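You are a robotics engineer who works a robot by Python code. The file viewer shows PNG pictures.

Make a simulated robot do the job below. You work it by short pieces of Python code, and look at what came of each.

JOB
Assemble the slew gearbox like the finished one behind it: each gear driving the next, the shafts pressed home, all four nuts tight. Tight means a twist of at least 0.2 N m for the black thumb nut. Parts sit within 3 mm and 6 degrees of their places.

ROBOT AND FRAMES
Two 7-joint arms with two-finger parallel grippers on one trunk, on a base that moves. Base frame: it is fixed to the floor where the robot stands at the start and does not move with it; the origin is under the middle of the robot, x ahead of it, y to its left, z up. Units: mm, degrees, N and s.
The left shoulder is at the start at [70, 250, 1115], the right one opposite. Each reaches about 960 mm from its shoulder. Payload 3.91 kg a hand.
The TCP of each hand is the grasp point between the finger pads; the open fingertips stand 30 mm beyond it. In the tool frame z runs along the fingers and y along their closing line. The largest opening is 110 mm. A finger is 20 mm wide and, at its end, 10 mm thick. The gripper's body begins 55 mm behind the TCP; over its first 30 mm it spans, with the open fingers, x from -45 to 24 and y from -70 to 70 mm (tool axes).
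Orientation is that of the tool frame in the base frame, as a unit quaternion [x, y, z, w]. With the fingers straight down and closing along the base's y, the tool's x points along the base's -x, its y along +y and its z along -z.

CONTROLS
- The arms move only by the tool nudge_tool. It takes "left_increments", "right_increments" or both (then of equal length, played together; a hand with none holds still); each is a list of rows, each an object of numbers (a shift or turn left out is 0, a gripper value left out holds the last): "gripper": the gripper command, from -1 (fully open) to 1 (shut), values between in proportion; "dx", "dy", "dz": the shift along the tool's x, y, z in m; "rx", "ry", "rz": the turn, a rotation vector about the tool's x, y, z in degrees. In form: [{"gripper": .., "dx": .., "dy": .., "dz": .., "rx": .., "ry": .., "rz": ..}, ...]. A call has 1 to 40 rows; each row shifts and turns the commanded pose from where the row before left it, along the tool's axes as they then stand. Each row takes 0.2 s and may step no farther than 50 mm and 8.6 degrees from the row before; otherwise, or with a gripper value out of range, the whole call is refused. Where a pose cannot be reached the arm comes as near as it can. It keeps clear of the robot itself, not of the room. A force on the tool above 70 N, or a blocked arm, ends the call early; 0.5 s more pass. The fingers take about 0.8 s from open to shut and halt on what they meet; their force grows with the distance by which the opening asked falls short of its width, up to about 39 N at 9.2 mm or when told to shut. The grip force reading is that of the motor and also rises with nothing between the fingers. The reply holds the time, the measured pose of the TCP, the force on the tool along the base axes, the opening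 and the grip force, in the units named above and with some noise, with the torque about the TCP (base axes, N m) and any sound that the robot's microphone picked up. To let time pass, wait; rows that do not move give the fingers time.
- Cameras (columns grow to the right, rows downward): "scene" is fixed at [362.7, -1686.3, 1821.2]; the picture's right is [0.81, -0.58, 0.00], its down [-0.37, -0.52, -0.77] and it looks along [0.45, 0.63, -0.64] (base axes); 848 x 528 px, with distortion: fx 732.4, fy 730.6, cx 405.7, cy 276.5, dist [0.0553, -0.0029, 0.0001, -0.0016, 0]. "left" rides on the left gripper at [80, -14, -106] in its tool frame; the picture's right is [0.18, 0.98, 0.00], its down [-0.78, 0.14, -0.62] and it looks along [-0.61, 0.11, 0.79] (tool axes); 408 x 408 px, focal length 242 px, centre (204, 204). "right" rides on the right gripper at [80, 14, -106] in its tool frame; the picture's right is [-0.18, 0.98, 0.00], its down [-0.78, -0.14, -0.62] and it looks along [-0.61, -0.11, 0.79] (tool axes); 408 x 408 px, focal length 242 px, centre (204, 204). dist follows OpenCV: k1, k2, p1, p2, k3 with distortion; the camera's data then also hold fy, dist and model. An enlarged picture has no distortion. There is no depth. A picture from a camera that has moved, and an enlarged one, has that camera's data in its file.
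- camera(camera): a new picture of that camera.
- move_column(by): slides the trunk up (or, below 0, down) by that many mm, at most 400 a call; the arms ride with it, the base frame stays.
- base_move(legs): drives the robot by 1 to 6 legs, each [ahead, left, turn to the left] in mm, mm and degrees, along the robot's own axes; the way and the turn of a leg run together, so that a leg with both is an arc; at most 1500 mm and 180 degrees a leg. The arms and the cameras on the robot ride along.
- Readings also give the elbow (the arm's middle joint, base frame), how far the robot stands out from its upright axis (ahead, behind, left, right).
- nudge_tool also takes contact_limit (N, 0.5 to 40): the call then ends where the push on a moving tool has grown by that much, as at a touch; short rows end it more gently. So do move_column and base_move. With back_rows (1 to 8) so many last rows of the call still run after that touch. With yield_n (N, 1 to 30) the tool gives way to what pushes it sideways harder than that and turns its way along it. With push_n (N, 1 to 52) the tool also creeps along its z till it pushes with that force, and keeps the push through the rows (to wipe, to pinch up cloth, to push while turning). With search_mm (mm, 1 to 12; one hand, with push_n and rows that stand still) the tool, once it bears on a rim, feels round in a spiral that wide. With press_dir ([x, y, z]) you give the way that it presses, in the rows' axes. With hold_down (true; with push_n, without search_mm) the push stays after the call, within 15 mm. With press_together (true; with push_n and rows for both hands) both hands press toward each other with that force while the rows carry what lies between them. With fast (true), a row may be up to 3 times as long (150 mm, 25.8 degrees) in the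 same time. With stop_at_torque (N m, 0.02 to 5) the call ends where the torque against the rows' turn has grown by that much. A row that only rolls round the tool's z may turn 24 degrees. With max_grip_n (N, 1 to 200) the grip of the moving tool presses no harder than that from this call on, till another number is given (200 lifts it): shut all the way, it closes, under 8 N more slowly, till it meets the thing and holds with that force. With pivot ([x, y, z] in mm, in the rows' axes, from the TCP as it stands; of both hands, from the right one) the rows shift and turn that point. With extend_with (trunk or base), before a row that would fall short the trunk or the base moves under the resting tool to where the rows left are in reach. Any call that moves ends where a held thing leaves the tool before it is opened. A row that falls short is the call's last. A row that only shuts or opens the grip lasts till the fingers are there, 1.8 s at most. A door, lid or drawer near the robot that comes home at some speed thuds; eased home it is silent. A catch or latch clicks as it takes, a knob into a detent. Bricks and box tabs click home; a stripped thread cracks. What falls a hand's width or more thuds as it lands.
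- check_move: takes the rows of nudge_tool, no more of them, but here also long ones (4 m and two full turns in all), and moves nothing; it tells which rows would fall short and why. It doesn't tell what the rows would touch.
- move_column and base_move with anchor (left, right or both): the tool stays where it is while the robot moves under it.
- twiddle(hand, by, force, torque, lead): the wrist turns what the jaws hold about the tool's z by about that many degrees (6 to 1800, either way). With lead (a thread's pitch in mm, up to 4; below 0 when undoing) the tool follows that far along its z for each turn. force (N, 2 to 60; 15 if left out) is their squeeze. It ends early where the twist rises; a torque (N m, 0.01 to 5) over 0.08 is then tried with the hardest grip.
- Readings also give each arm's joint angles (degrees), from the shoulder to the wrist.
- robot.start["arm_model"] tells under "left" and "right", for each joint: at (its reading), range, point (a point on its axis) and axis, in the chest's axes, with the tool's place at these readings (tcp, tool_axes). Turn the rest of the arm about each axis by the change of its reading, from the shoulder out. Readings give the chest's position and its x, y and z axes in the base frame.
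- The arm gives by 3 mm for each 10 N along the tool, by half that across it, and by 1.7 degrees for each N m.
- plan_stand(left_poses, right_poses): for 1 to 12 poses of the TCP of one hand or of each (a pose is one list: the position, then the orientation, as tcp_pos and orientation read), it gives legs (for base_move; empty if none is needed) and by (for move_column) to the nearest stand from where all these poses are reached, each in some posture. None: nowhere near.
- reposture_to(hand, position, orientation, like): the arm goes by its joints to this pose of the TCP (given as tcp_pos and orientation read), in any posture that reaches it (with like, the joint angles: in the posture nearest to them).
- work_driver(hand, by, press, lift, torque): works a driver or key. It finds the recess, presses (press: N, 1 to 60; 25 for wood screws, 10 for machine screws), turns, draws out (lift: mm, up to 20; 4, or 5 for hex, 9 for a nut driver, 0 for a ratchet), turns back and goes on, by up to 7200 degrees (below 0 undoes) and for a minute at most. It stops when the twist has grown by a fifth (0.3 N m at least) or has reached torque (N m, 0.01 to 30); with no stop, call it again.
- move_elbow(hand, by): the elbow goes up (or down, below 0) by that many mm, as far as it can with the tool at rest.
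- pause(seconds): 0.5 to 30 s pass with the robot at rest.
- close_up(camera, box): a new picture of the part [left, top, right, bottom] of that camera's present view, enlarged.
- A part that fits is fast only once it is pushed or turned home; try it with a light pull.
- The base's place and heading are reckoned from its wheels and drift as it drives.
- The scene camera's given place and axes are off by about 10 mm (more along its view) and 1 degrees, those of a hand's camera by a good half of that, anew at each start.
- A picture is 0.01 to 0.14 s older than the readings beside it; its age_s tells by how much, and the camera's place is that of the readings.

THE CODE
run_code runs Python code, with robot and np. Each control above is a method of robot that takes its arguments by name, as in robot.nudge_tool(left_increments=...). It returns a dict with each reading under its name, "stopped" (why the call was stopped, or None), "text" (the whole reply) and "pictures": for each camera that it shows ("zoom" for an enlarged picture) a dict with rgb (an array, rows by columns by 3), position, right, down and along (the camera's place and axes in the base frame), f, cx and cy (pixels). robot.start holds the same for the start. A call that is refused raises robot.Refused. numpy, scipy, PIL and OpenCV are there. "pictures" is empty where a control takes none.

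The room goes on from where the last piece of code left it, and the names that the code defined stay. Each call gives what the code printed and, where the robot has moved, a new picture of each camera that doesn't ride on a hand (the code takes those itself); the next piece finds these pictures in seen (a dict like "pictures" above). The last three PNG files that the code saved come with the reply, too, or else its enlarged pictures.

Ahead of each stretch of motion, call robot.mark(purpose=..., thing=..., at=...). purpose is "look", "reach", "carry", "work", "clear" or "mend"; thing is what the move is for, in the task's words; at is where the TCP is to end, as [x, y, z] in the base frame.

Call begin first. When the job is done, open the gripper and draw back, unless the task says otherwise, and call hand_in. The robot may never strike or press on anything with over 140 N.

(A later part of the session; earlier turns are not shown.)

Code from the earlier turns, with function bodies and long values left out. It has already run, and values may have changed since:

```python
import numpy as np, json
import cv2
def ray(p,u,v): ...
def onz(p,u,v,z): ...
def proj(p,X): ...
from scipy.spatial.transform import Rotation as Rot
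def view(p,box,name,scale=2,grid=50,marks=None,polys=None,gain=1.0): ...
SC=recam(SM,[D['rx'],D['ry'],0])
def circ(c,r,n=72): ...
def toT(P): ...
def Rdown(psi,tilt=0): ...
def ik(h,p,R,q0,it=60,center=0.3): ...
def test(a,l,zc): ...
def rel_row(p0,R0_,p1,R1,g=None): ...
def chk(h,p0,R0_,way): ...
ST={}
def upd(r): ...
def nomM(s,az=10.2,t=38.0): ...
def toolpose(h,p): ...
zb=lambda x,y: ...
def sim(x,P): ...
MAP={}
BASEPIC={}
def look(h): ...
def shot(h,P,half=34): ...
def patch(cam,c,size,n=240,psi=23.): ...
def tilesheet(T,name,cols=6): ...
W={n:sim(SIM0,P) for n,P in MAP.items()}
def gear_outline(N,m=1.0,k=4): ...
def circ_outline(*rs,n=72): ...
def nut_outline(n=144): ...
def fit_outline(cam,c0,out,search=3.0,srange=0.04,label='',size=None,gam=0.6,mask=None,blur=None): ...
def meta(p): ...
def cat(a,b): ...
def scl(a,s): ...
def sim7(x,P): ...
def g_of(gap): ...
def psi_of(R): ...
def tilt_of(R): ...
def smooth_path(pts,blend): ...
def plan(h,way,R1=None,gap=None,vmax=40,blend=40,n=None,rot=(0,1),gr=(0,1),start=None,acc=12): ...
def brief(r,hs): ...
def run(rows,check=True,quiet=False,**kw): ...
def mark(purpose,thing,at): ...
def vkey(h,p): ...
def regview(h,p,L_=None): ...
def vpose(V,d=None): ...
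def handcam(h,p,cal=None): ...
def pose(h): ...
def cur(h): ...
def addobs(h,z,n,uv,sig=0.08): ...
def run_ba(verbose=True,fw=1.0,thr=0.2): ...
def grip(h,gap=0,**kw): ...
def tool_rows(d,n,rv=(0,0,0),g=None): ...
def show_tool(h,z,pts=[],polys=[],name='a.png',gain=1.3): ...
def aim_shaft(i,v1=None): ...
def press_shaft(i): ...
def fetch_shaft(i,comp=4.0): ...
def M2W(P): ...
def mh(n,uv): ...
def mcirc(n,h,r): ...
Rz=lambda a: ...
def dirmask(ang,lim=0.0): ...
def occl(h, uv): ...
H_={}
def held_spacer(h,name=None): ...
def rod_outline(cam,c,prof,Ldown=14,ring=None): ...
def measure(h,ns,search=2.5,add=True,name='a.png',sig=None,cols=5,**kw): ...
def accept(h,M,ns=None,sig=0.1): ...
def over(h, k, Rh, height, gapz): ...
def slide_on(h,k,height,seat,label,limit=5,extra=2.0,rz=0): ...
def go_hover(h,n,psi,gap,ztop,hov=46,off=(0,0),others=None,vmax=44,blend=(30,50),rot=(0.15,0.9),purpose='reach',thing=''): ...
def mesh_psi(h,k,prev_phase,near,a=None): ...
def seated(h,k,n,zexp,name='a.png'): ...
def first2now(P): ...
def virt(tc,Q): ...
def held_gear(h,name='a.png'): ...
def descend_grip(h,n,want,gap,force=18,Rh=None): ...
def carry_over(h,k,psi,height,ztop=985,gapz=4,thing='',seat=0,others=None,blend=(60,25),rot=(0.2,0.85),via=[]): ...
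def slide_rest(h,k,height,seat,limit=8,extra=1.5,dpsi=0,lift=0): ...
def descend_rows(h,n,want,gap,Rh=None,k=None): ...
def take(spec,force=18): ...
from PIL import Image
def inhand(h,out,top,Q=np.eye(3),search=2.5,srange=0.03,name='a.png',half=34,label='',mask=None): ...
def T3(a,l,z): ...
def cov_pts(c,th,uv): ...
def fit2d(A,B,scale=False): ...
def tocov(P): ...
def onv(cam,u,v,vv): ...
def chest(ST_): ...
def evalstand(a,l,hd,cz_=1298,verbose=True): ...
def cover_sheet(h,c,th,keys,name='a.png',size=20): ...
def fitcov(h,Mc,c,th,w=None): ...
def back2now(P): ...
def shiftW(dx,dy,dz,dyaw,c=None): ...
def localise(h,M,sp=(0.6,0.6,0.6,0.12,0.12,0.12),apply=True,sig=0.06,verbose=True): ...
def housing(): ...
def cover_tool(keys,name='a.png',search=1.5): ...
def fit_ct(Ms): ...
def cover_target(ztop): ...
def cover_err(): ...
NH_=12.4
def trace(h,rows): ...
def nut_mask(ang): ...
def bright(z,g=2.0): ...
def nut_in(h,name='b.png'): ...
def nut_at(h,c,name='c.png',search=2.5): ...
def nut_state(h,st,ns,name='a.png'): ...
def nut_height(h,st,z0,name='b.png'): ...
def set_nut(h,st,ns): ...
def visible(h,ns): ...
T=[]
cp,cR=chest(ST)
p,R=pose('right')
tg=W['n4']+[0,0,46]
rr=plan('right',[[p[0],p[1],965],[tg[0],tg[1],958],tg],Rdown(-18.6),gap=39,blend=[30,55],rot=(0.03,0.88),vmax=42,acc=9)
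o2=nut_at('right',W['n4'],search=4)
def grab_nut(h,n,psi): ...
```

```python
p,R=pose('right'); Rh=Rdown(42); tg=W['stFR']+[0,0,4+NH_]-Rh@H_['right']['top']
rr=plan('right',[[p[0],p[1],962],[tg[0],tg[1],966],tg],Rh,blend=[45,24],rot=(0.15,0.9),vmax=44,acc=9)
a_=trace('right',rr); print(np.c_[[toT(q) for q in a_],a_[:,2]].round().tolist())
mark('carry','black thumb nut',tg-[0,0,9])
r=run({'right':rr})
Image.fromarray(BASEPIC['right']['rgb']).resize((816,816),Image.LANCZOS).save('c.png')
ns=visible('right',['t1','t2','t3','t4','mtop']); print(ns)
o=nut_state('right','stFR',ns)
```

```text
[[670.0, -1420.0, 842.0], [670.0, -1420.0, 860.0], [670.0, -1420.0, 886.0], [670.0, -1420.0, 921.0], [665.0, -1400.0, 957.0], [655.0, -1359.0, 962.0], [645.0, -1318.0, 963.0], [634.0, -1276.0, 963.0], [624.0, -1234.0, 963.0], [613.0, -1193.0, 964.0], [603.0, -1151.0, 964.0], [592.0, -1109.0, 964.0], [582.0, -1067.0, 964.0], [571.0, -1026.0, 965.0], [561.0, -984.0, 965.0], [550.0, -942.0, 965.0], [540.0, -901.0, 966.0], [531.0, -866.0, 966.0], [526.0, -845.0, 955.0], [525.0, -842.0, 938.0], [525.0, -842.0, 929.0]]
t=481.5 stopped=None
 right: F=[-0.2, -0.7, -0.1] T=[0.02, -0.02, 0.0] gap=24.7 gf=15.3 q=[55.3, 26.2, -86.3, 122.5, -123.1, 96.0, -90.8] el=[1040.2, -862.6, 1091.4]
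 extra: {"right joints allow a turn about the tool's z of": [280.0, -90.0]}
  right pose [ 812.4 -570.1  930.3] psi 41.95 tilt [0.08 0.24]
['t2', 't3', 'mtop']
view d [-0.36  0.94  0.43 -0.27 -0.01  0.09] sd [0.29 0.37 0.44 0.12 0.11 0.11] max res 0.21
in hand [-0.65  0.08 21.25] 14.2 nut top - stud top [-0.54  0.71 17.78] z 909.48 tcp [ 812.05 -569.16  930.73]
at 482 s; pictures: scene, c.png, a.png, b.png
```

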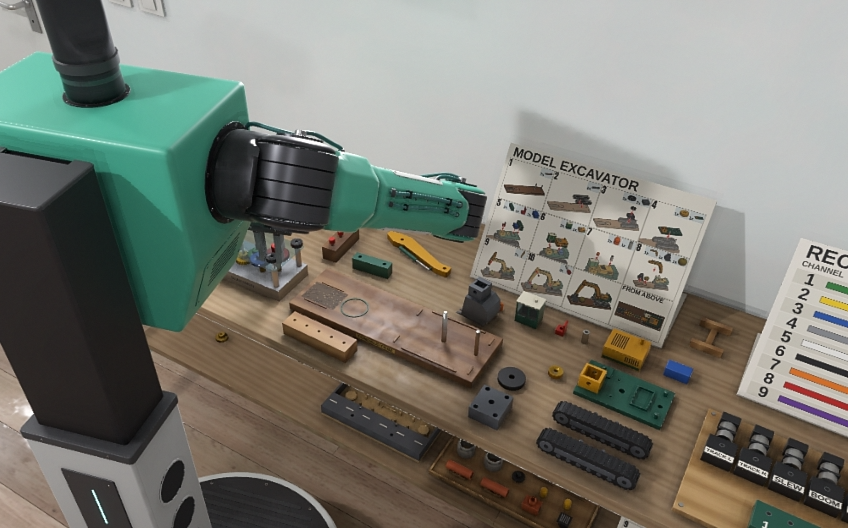

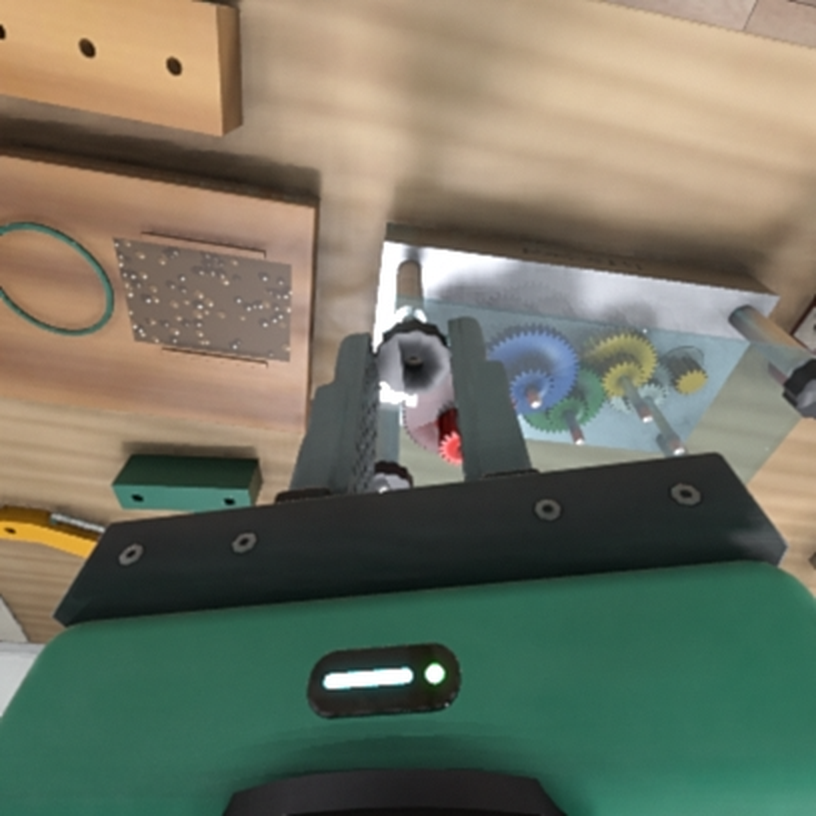

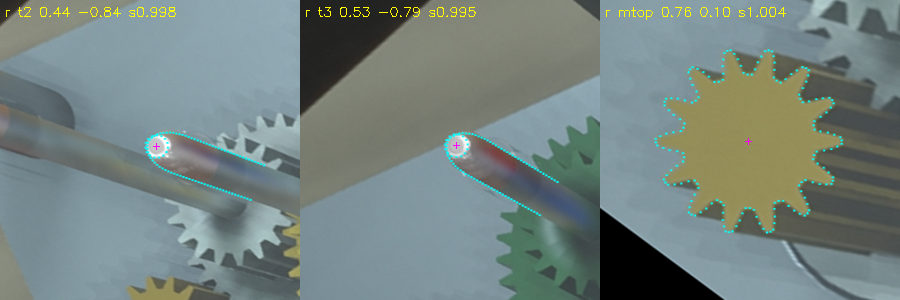

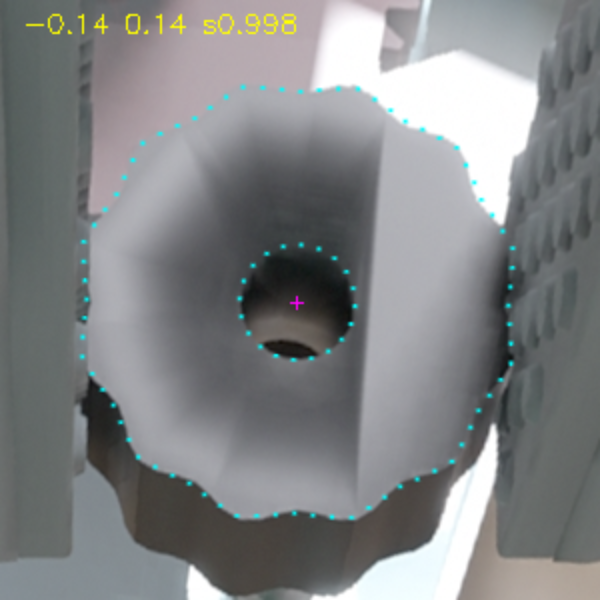

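```python
Ml=measure('right',['t1','t2','t3','t4','mtop'],add=False,search=2.0); localise('right',Ml)
p,R=cur('right'); print(p+R@H_['right']['top']-W['stFR'])
p0=robot.start['pictures']['scene']
for b,t_ in(((444,341.5),(445.3,312)),((476.5,355),(478,331.5))):
    B=onz(p0,*b,800); o_,d=ray(p0,*t_); s=((B[:2]-o_[:2])@d[:2])/(d[:2]@d[:2]); X=M2W(o_+s*d); print(toT(X),X[2])
print(toT(ST['right_elbow']))
```

```text
skip t1
view d [-0.34  1.45  0.16 -0.35  0.01  0.04] sd [0.25 0.29 0.41 0.11 0.11 0.09] max res 0.23
[-0.32  1.18 17.52]
[  565.45 -1211.88] 893.1569343727502
[  565.65 -1281.79] 877.3758234238973
[  620.46 -1200.47]
at 482 s; pictures: a.png
```

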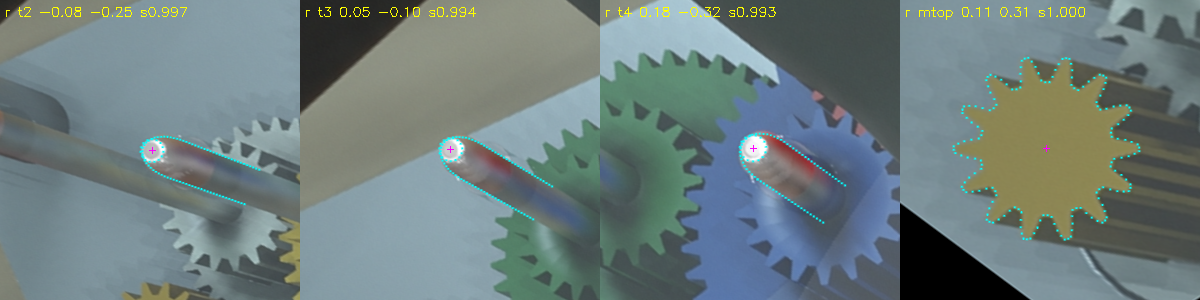

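```python
def post_check(h,st,name='a.png'):
    z=shot(h,np.r_[W[st][:2],860],34); c=handcam(h,z)
    view(z,[0,0,408,408],name,2.5,grid=25,polys=[proj(c,circ(np.r_[W[st][:2],zz],rr_)) for zz,rr_ in((877.5,6),(829.4,6),(881.6,3))],gain=1.0); return z
z=post_check('right','stFR')
```

```text
at 482 s; pictures: a.png
```

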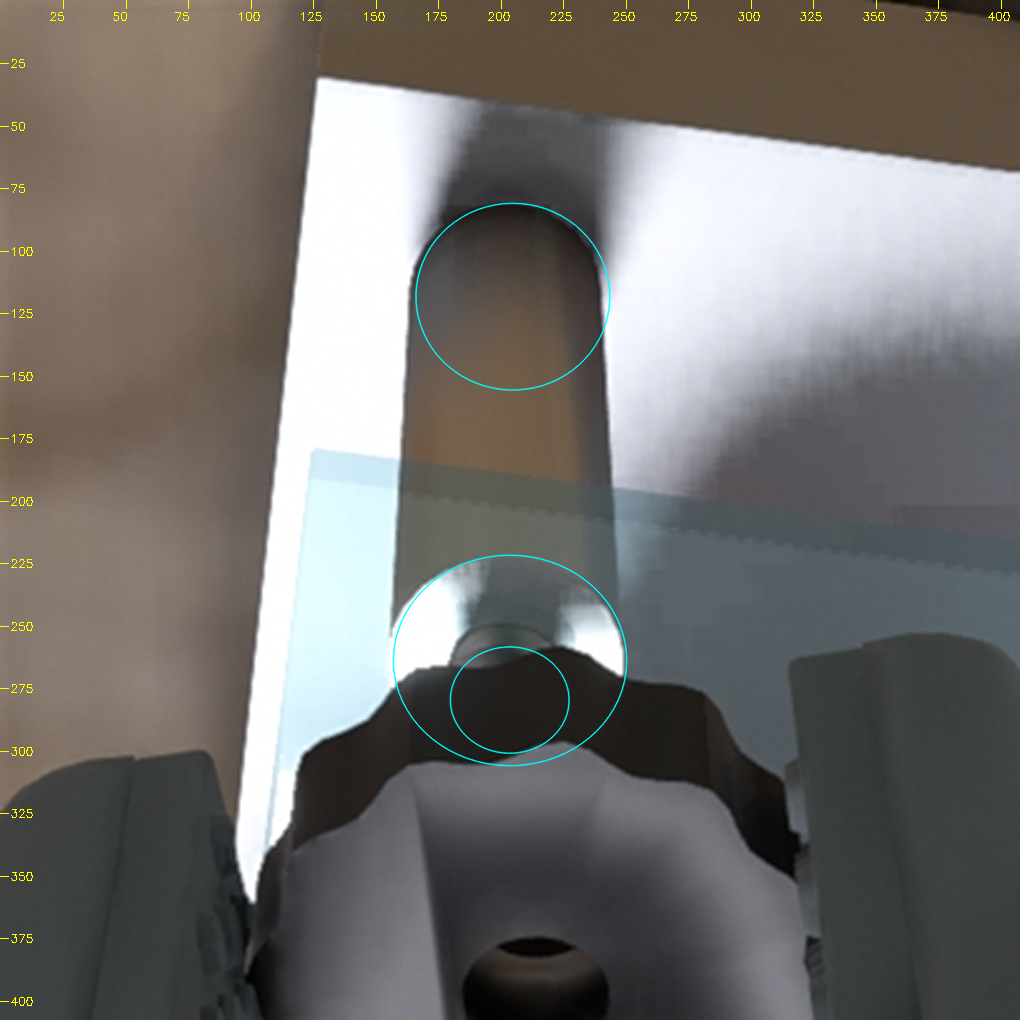

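```python
o=set_nut('right','stFR',['t2','t3','t4','mtop'])
```

```text
t=483.8 stopped=stopped in row 8 (right hand): the force on the tool changed by as much as was asked; the commanded pose now lies on the row's line, as far along as the tool got
 right: F=[-1.9, 0.5, -1.5] T=[-0.02, 0.05, 0.03] gap=24.7 gf=15.9 q=[54.7, 26.4, -87.1, 122.0, -124.1, 95.0, -91.2] el=[1040.5, -866.3, 1087.9]
 extra: {"right joints allow a turn about the tool's z of": [280.0, -90.0], 'stopped in row 8 (right hand)': "the force on the tool changed by as much as was asked; the commanded pose now lies on the row's line, as far along as the tool got"}
  right pose [ 811.91 -571.89  920.29] psi 41.97 tilt [0.09 0.2 ]
view d [ 0.29  1.5   0.49 -0.29 -0.01 -0.01] sd [0.25 0.31 0.41 0.11 0.11 0.09] max res 0.22
in hand [-0.62  0.13 21.25] 13.8 nut top - stud top [-0.44 -0.52  7.84] z 899.53 tcp [ 812.21 -570.39  920.78]
at 484 s; pictures: scene, a.png, b.png
```

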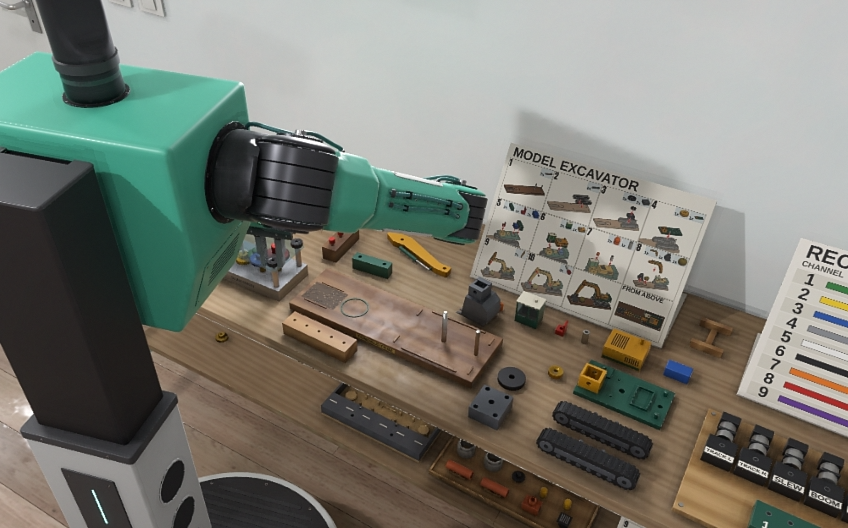

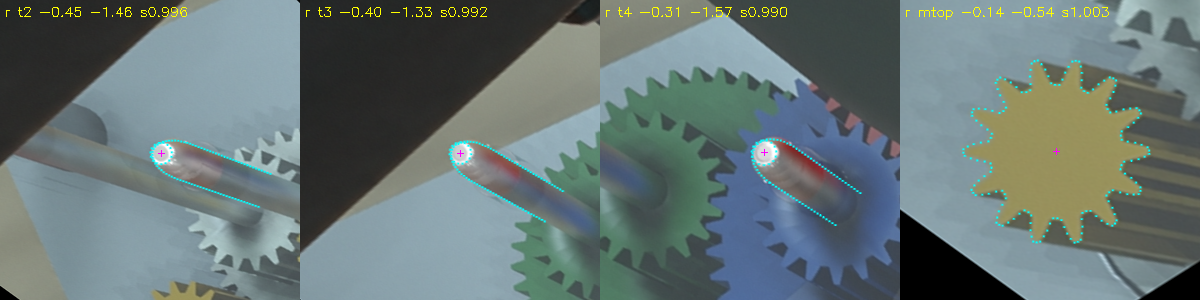

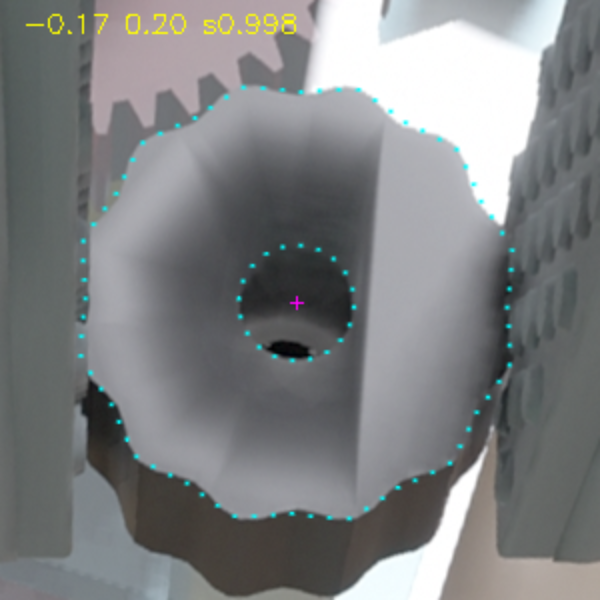

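```python
mark('work','black thumb nut',cur('right')[0]-[0,0,4.3])
psi0=psi_of(cur('right')[1])
r=upd(robot.twiddle(hand='right',by=1080,force=20,torque=0.32,lead=1.0)); print(brief(r,['right']))
look('right'); print(cur('right')[0],psi_of(cur('right')[1]))
Image.fromarray(BASEPIC['right']['rgb']).resize((816,816),Image.LANCZOS).save('c.png')
ns=visible('right',['stBL','t1','t2','t3','t4']); print(ns)
if ns: Ml=measure('right',ns,add=False,search=3.0); localise('right',Ml,sp=(1,1,.6,.12,.12,.2))
zt,o=nut_height('right','stFR',895.5)
```

```text
t=540.2 stopped=None
 right: F=[-0.9, 0.3, -0.6] T=[0.03, -0.02, 0.03] gap=38.6 gf=0.0 q=[44.6, 25.0, -76.8, 121.5, -129.9, 103.1, 83.6] el=[1006.6, -881.9, 1040.2]
 extra: {'left_mean force': [0.14, 0.16, 0.0], 'right_mean force': [0.13, -0.2, -0.16], 'fingers rolled': 1080.0, 'strokes': 7}
[ 815.11 -570.78  918.21] -139.1492288341401
['t2', 't3', 't4']
view d [-1.99  1.71  0.35  0.    0.01 -0.28] sd [0.28 0.12 0.37 0.11 0.12 0.13] max res 0.05
nut top z 895.64 side [-0.15  0.24] phase 25.9
at 540 s; pictures: scene, c.png, a.png, b.png
```

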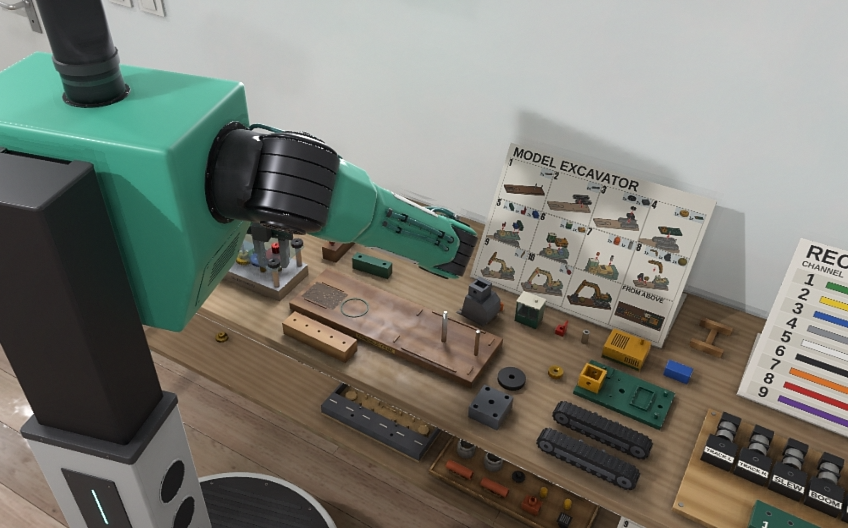

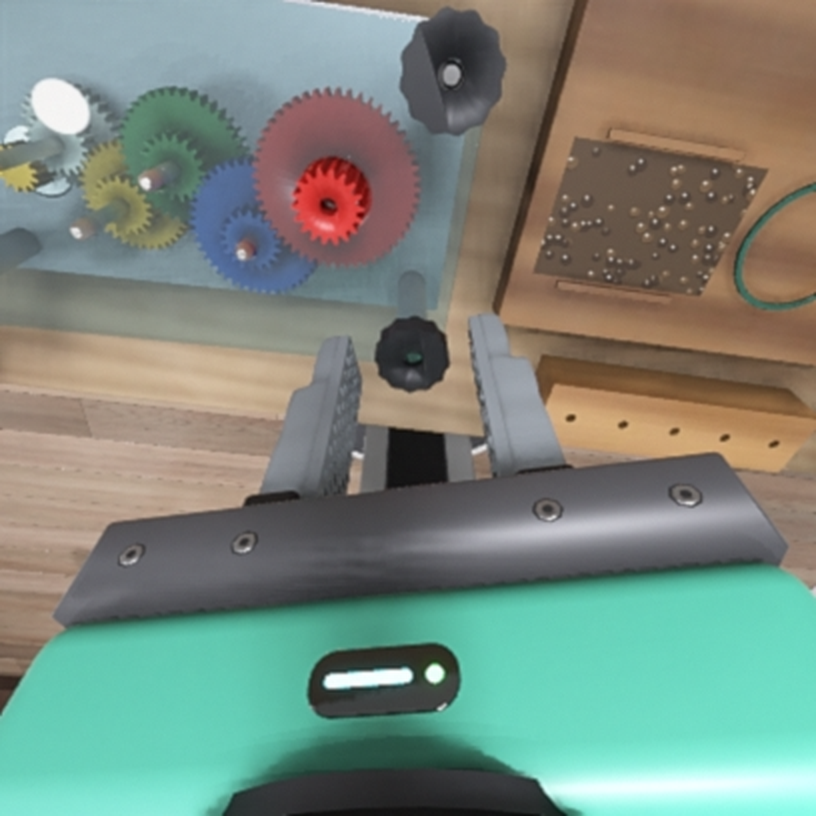

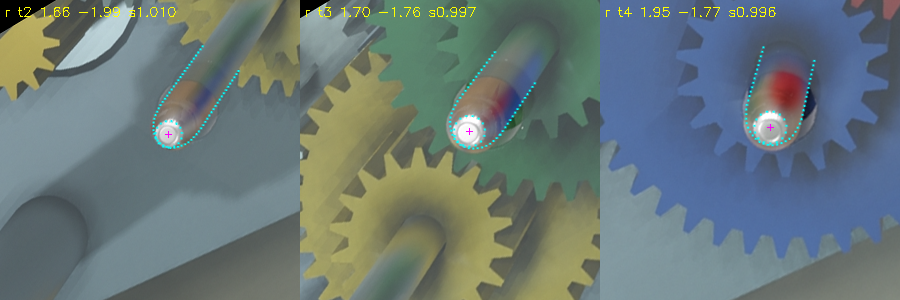

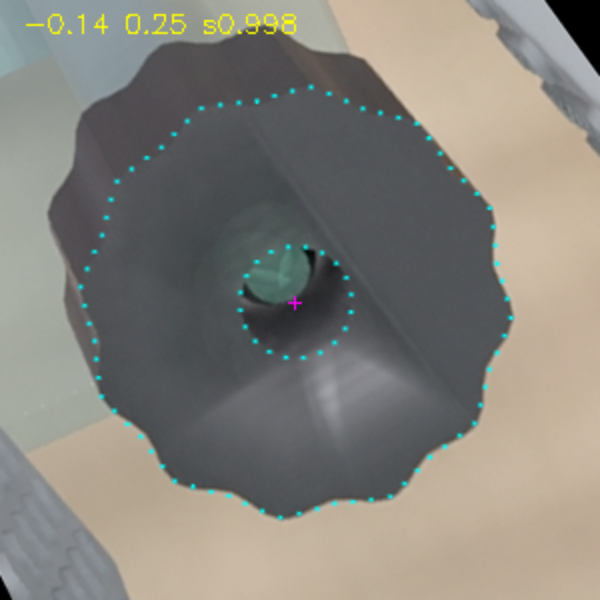

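```python
r=run({'right':tool_rows([0,0,0.6],9,rv=(0,0,-210))})
r=upd(robot.twiddle(hand='right',by=1000,force=20,torque=0.32,lead=1.0)); print(brief(r,['right']))
look('right'); print(cur('right')[0],psi_of(cur('right')[1]))
Image.fromarray(BASEPIC['right']['rgb']).resize((816,816),Image.LANCZOS).save('c.png')
ns=visible('right',['stBL','t1','t2','t3','t4']); print(ns)
if ns: Ml=measure('right',ns,add=False,search=3.5); localise('right',Ml,sp=(2,2,.6,.12,.12,.4))
zt,o=nut_height('right','stFR',894)
```

```text
t=542.5 stopped=None
 right: F=[-0.4, -0.5, 0.6] T=[-0.03, 0.02, 0.03] gap=38.6 gf=0.1 q=[77.5, 23.0, -110.6, 121.5, -114.2, 75.3, -109.7] el=[1079.0, -810.4, 1212.5]
 extra: {"right joints allow a turn about the tool's z of": [310.0, -70.0]}
  right pose [ 813.48 -570.29  918.93] psi 71.17 tilt [0.31 0.01]
t=569.9 stopped=the twist at the wrist rose to the torque asked for
 right: F=[0.7, 0.3, -0.5] T=[-0.01, -0.01, 0.02] gap=38.2 gf=0.2 q=[40.1, 23.9, -72.3, 121.3, -132.9, 106.5, 105.1] el=[984.7, -886.1, 1018.5]
 extra: {'left_mean force': [-0.01, -0.06, -0.02], 'right_mean force': [-0.61, 0.02, -0.1], 'fingers rolled': 396.0, 'strokes': 4}
[ 814.16 -570.24  918.16] -163.79797373227305
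['t2', 't3', 't4']
view d [-1.09  1.02 -0.68 -0.08 -0.   -0.35] sd [0.34 0.21 0.44 0.12 0.12 0.14] max res 0.07
nut top z 894.57 side [-0.02  0.14] phase 0.7
at 570 s; pictures: scene, c.png, a.png, b.png
```

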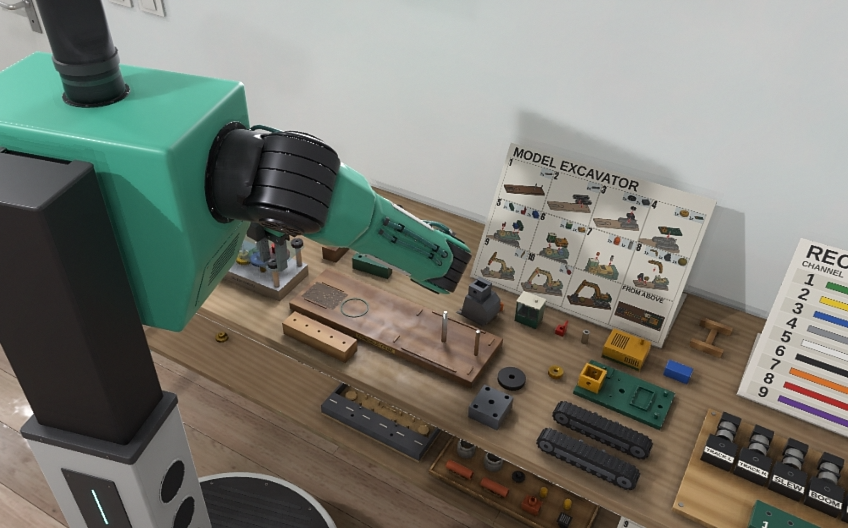

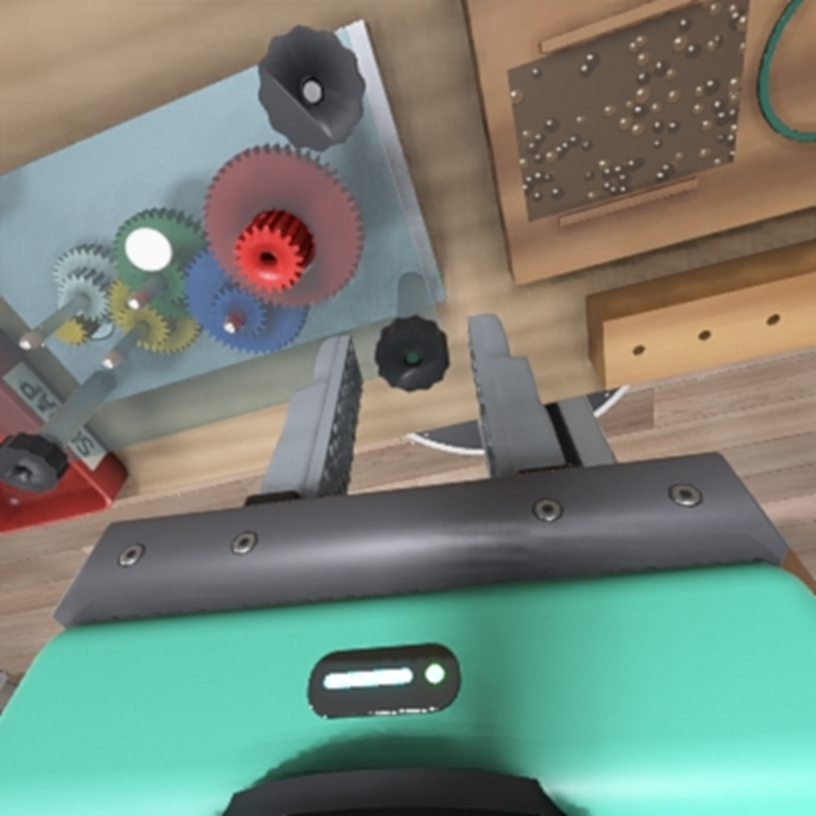

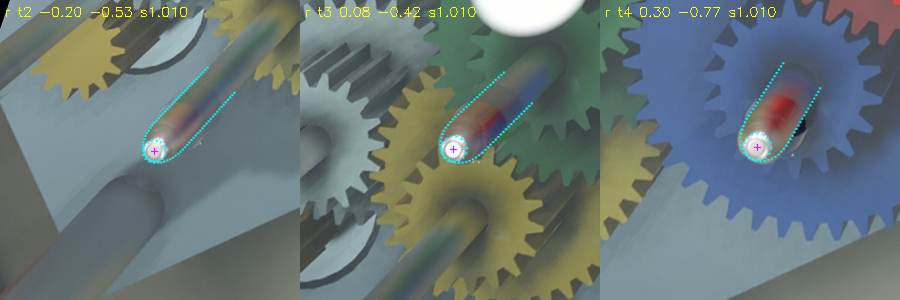

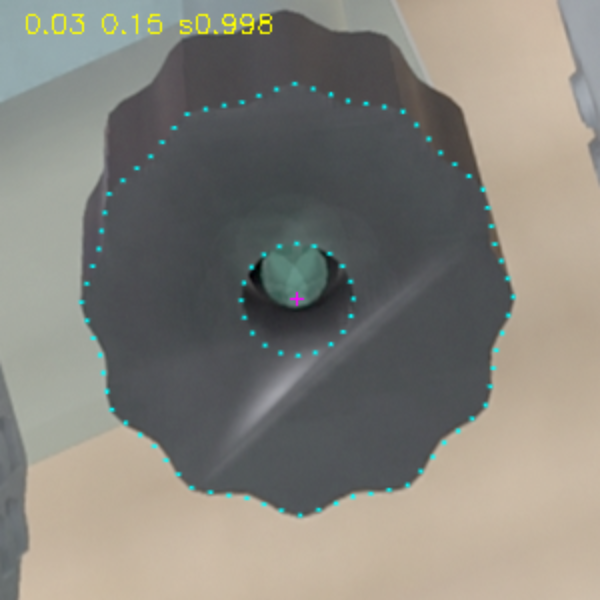

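```python
def plan_psi(h,way,dpsi,gap=None,vmax=40,blend=40,rot=(0,1),acc=9,lin=0.85):
    p0,R0_=pose(h); ps0=psi_of(R0_); P=smooth_path([p0]+list(way),blend); s=np.r_[0,np.cumsum(np.linalg.norm(np.diff(P,axis=0),axis=1))]; N=2
    E=Rot.from_matrix(Rdown(ps0).T@R0_).as_rotvec()
    while True:
        k=np.arange(N); v=np.minimum(np.minimum(k+1,N-k)*acc,vmax).astype(float); u=np.cumsum(v)/v.sum()
        w=np.minimum(np.minimum(k+1,N-k)/2.5,1.0)*((k>=rot[0]*N)&(k<rot[1]*N)); uu=np.cumsum(w)/max(w.sum(),1e-9)
        if w.sum()>0 and v.sum()>=s[-1] and np.diff(np.r_[0,uu]).max()*abs(dpsi)<=8.3: break
        N+=1
    Ps=np.stack([np.interp(u*s[-1],s,P[:,i]) for i in range(3)],1); rows=[]; p,R=p0,R0_
    for i in range(N):
        R1=Rdown(ps0+dpsi*uu[i])@Rot.from_rotvec(E*(1-uu[i])).as_matrix(); rows.append(rel_row(p,R,Ps[i],R1,None if gap is None else g_of(gap))); p,R=Ps[i],R1
    return rows
p,R=pose('right'); W['n3'][2]=812.5; tg=W['n3']+[0,0,48]
rr=plan_psi('right',[[p[0],p[1],962],[tg[0],tg[1],948],tg],30.8-psi_of(R),gap=39,blend=[22,45],rot=(0,0.88),vmax=30,acc=8)
a_=trace('right',rr); print(len(rr),np.c_[[toT(q) for q in a_],a_[:,2],psi_of(R)-np.cumsum([x['rz'] for x in rr])].round().tolist())
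print(robot.check_move(right_increments=rr)['text'])
```

```text
28 [[526.0, -842.0, 923.0, -161.0], [526.0, -842.0, 934.0, -154.0], [528.0, -842.0, 950.0, -146.0], [543.0, -844.0, 961.0, -138.0], [563.0, -846.0, 961.0, -130.0], [584.0, -849.0, 960.0, -122.0], [604.0, -851.0, 959.0, -114.0], [624.0, -854.0, 959.0, -106.0], [645.0, -856.0, 958.0, -98.0], [665.0, -859.0, 957.0, -90.0], [685.0, -861.0, 956.0, -82.0], [705.0, -864.0, 956.0, -74.0], [726.0, -866.0, 955.0, -66.0], [746.0, -869.0, 954.0, -58.0], [766.0, -871.0, 954.0, -50.0], [786.0, -874.0, 953.0, -42.0], [807.0, -876.0, 952.0, -34.0], [827.0, -879.0, 952.0, -26.0], [847.0, -881.0, 951.0, -18.0], [868.0, -884.0, 950.0, -9.0], [888.0, -886.0, 949.0, -1.0], [908.0, -889.0, 945.0, 7.0], [923.0, -891.0, 933.0, 15.0], [930.0, -892.0, 914.0, 23.0], [931.0, -892.0, 893.0, 31.0], [931.0, -892.0, 877.0, 31.0], [931.0, -892.0, 866.0, 31.0], [931.0, -892.0, 860.0, 31.0]]
every row is in reach
at 570 s; pictures: scene
```

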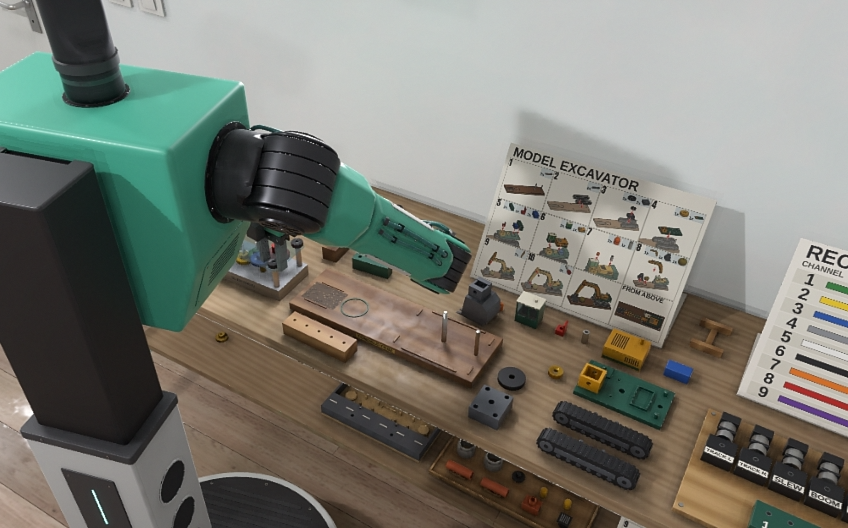

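```python
mark('reach','black thumb nut',W['n3']+[0,0,21])
r=run({'right':rr},check=False)
o2=nut_at('right',W['n3'],search=4); print(o2['d'],o2['phase'],o2['scale'])
Image.fromarray(BASEPIC['right']['rgb']).resize((816,816),Image.LANCZOS).save('b.png')
```

```text
t=575.8 stopped=None
 right: F=[0.5, 0.8, -0.2] T=[0.0, -0.01, 0.01] gap=38.2 gf=0.0 q=[70.0, 16.8, -90.1, 45.5, -100.0, 72.4, -143.3] el=[1050.4, -777.0, 1165.6]
 extra: {"right joints allow a turn about the tool's z of": [320.0, -20.0]}
  right pose [1204.75 -453.53  860.27] psi 31.32 tilt [ 0.1  -0.08]
[-0.57 -0.18  0.  ] 15.937229498018693 0.9979998861995044
at 576 s; pictures: scene, c.png, b.png
```

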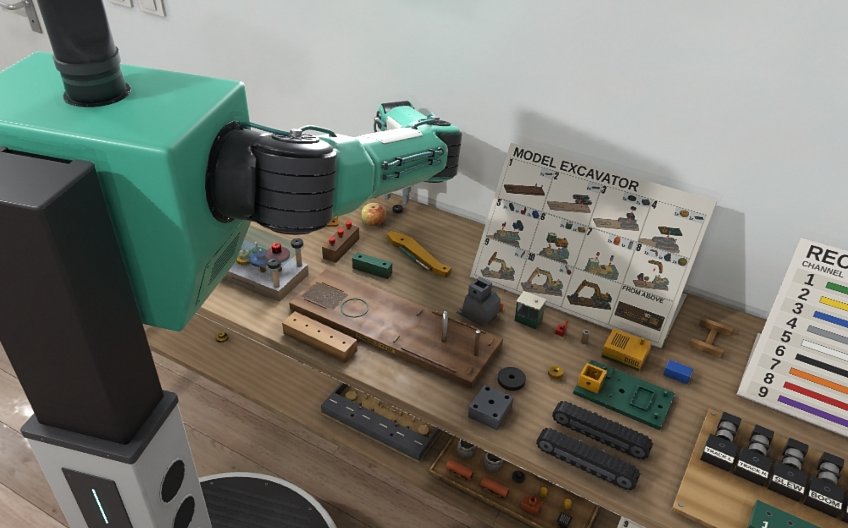

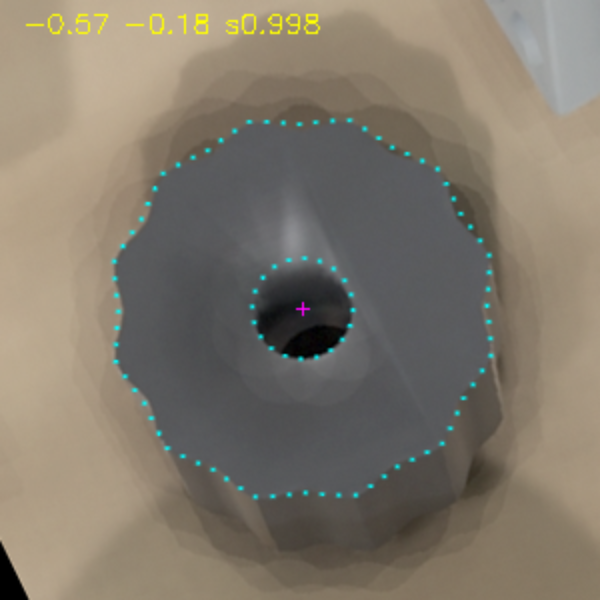

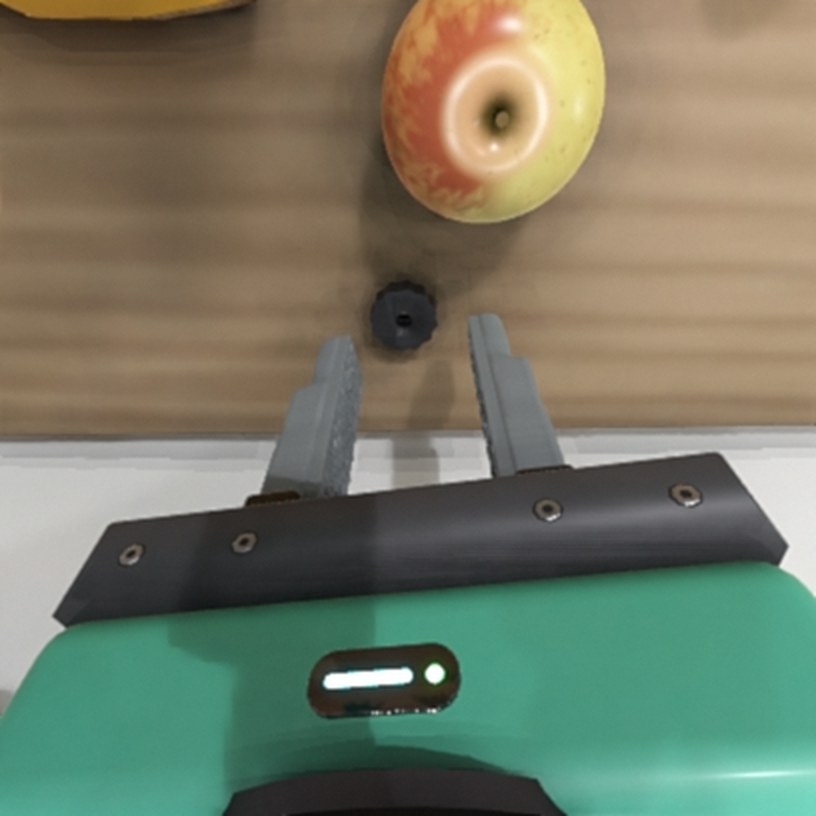

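```python
grab_nut('right','n3',30.9)
```

```text
[-0.58 -0.14  0.  ] 0.9980000704870753
right move [ -0.17  -3.78 -27.07]
t=577.7 stopped=None
 right: F=[0.0, -0.1, 1.0] T=[-0.01, -0.02, -0.03] gap=38.2 gf=0.1 q=[68.0, 15.8, -90.1, 42.7, -100.0, 70.2, -144.6] el=[1046.0, -772.5, 1153.3]
 extra: {"right joints allow a turn about the tool's z of": [320.0, -20.0]}
  right pose [1203.36 -458.21  833.62] psi 30.84 tilt [-0.39  0.14]
nut in tool [-1.67 -0.07 21.11]
t=578.9 stopped=None
 right: F=[0.2, -0.4, 1.1] T=[0.03, -0.02, -0.04] gap=25.0 gf=14.6 q=[68.0, 15.9, -90.3, 43.0, -100.2, 70.1, -144.2] el=[1045.5, -774.0, 1155.9]
 extra: {'left_mean force': [-0.09, -0.05, 0.05], 'right_mean force': [-0.03, -0.07, 0.08], "right joints allow a turn about the tool's z of": [320.0, -20.0]}
  right pose [1203.27 -458.45  833.64] psi 30.70 tilt [-0.06  0.01]
[-1.85  0.02 21.12] 15.02361492138064
at 579 s; pictures: scene, c.png
```

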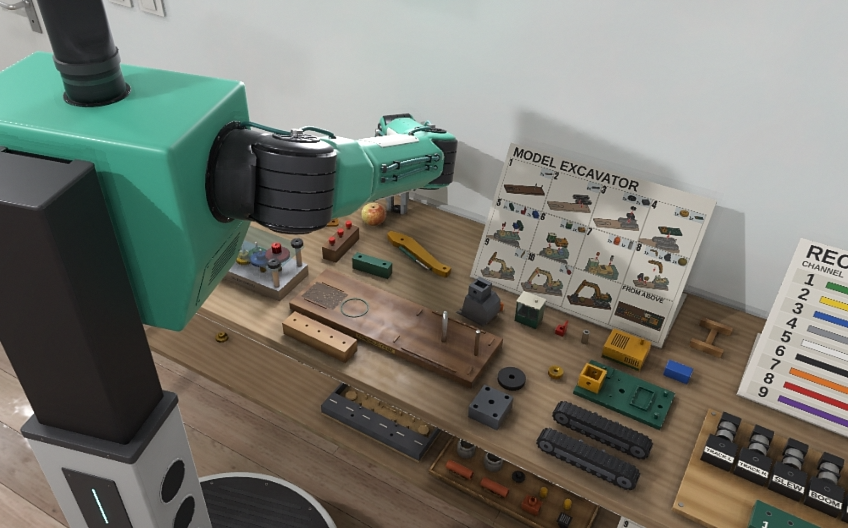

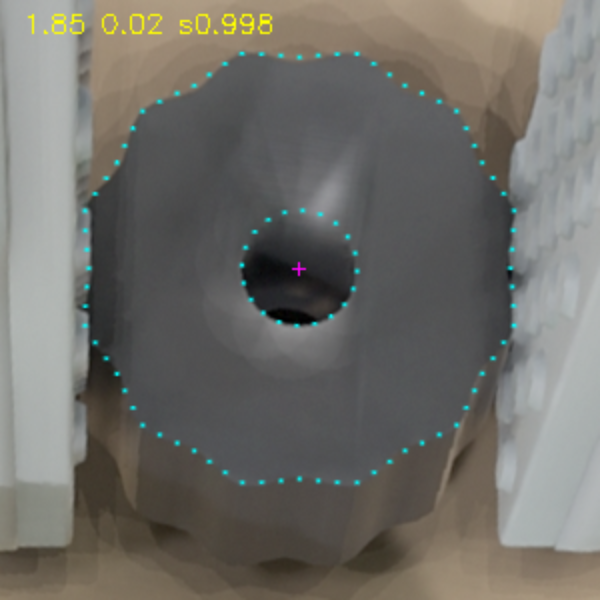

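```python
p,R=pose('right'); Rh=Rdown(60); tg=W['stBL']+[0.4,-1.2,4+NH_]-Rh@H_['right']['top']
rr=plan('right',[[p[0],p[1],950],[tg[0],tg[1],962],tg],Rh,blend=[35,22],rot=(0.35,0.9),vmax=42,acc=9)
a_=trace('right',rr); print(np.c_[[toT(q) for q in a_],a_[:,2]].round().tolist())
mark('carry','black thumb nut',tg-[0,0,9])
r=run({'right':rr})
Image.fromarray(BASEPIC['right']['rgb']).resize((816,816),Image.LANCZOS).save('c.png')
ns=visible('right',['t1','t2','t3','t4','mtop']); print(ns)
Ml=measure('right',ns,add=False,search=3.5); localise('right',Ml,sp=(2,2,.6,.12,.12,.4))
o=nut_in('right',None); H_['right']['top']=o['tool']; p,R=cur('right'); print(o['tool'],p+R@o['tool']-W['stBL'])
z=post_check('right','stBL','b.png')
```

```text
[[928.0, -892.0, 842.0], [928.0, -892.0, 859.0], [928.0, -892.0, 884.0], [928.0, -892.0, 917.0], [912.0, -881.0, 948.0], [880.0, -860.0, 952.0], [847.0, -839.0, 953.0], [814.0, -818.0, 954.0], [782.0, -796.0, 955.0], [749.0, -775.0, 957.0], [716.0, -754.0, 958.0], [683.0, -732.0, 959.0], [651.0, -711.0, 960.0], [623.0, -693.0, 961.0], [604.0, -680.0, 954.0], [601.0, -678.0, 937.0], [601.0, -678.0, 929.0]]
t=582.6 stopped=None
 right: F=[-0.2, 0.4, 0.4] T=[0.02, 0.04, 0.02] gap=24.3 gf=19.0 q=[72.8, 5.4, -97.1, 91.4, -107.7, 81.7, -114.3] el=[1019.3, -701.5, 1180.1]
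 extra: {"right joints allow a turn about the tool's z of": [310.0, -60.0]}
  right pose [ 818.85 -391.85  930.43] psi 60.20 tilt [-0.04  0.14]
['t1', 't2', 't3', 'mtop']
view d [ 0.56  1.42  1.59 -0.36  0.08  0.05] sd [0.21 0.16 0.41 0.18 0.11 0.13] max res 0.24
[-1.75  0.07 21.12] [ 1.42 -2.14 19.3 ]
at 583 s; pictures: scene, c.png, a.png, b.png
```

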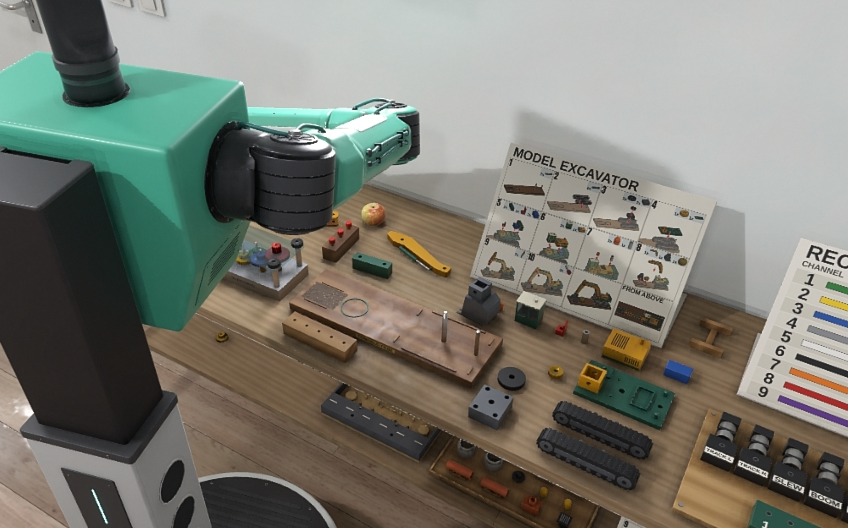

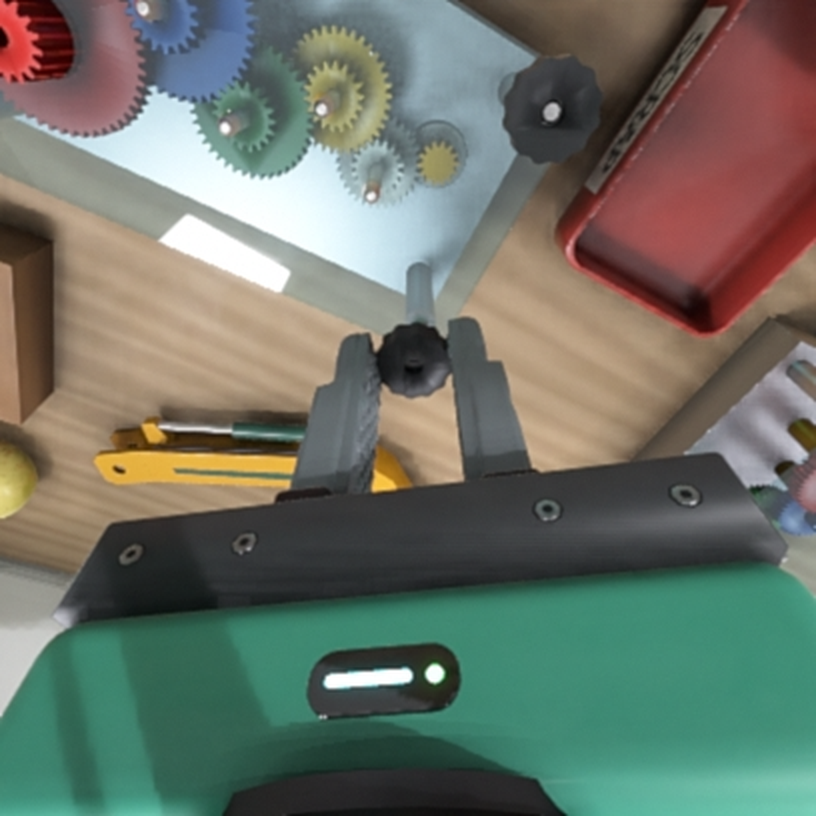

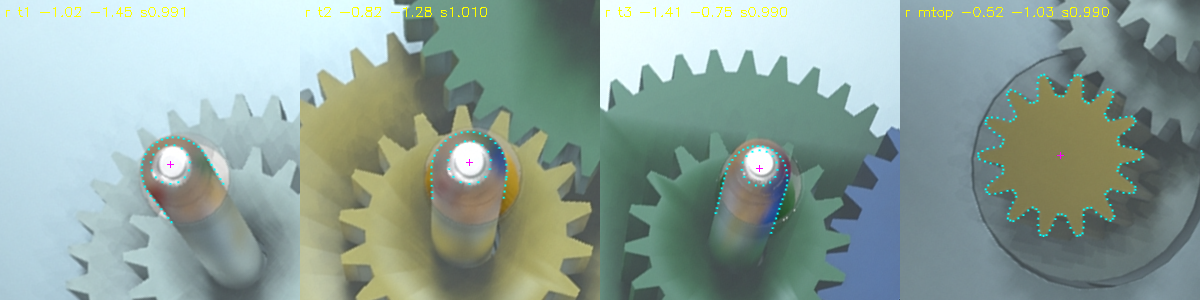

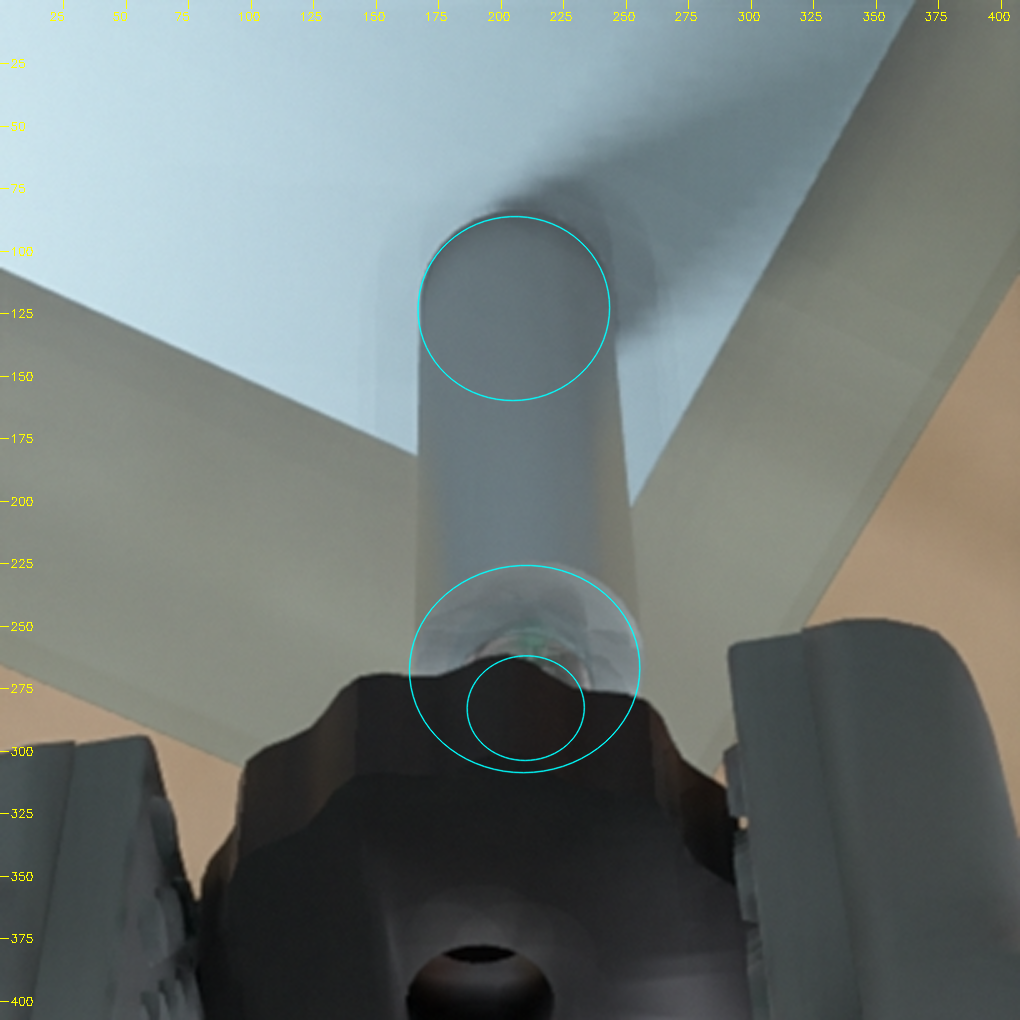

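```python
p,R=cur('right'); e=W['stBL']-(p+R@H_['right']['top']); dz=e[2]+5.0
rows=tool_rows(R.T@np.r_[e[:2],-3.0]+[0.1,0.2,0],2)+tool_rows(R.T@[0,0,dz+3.0],7)
r=run({'right':rows},check=False,contact_limit=4)
Ml=measure('right',['t1','t2','t3','mtop'],add=False,search=3.0); localise('right',Ml,sp=(2,2,.6,.12,.12,.4))
o=nut_in('right','c.png'); p,R=cur('right'); print(o['tool'],p+R@o['tool']-W['stBL'])
```

```text
t=584.6 stopped=stopped in row 8 (right hand): the force on the tool changed by as much as was asked; the commanded pose now lies on the row's line, as far along as the tool got
 right: F=[-1.9, 0.5, 0.1] T=[0.01, -0.02, 0.0] gap=24.3 gf=18.9 q=[72.1, 5.0, -97.8, 90.4, -108.4, 80.8, -114.5] el=[1013.3, -699.4, 1174.6]
 extra: {"right joints allow a turn about the tool's z of": [320.0, -60.0], 'stopped in row 8 (right hand)': "the force on the tool changed by as much as was asked; the commanded pose now lies on the row's line, as far along as the tool got"}
  right pose [ 817.54 -390.62  919.62] psi 60.27 tilt [-0.06  0.23]
view d [ 0.17  2.1  -0.26 -0.26  0.07 -0.19] sd [0.2  0.12 0.28 0.16 0.11 0.14] max res 0.27
[-1.74  0.08 21.12] [-0.28 -0.16  6.65]
at 585 s; pictures: scene, a.png, c.png
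```

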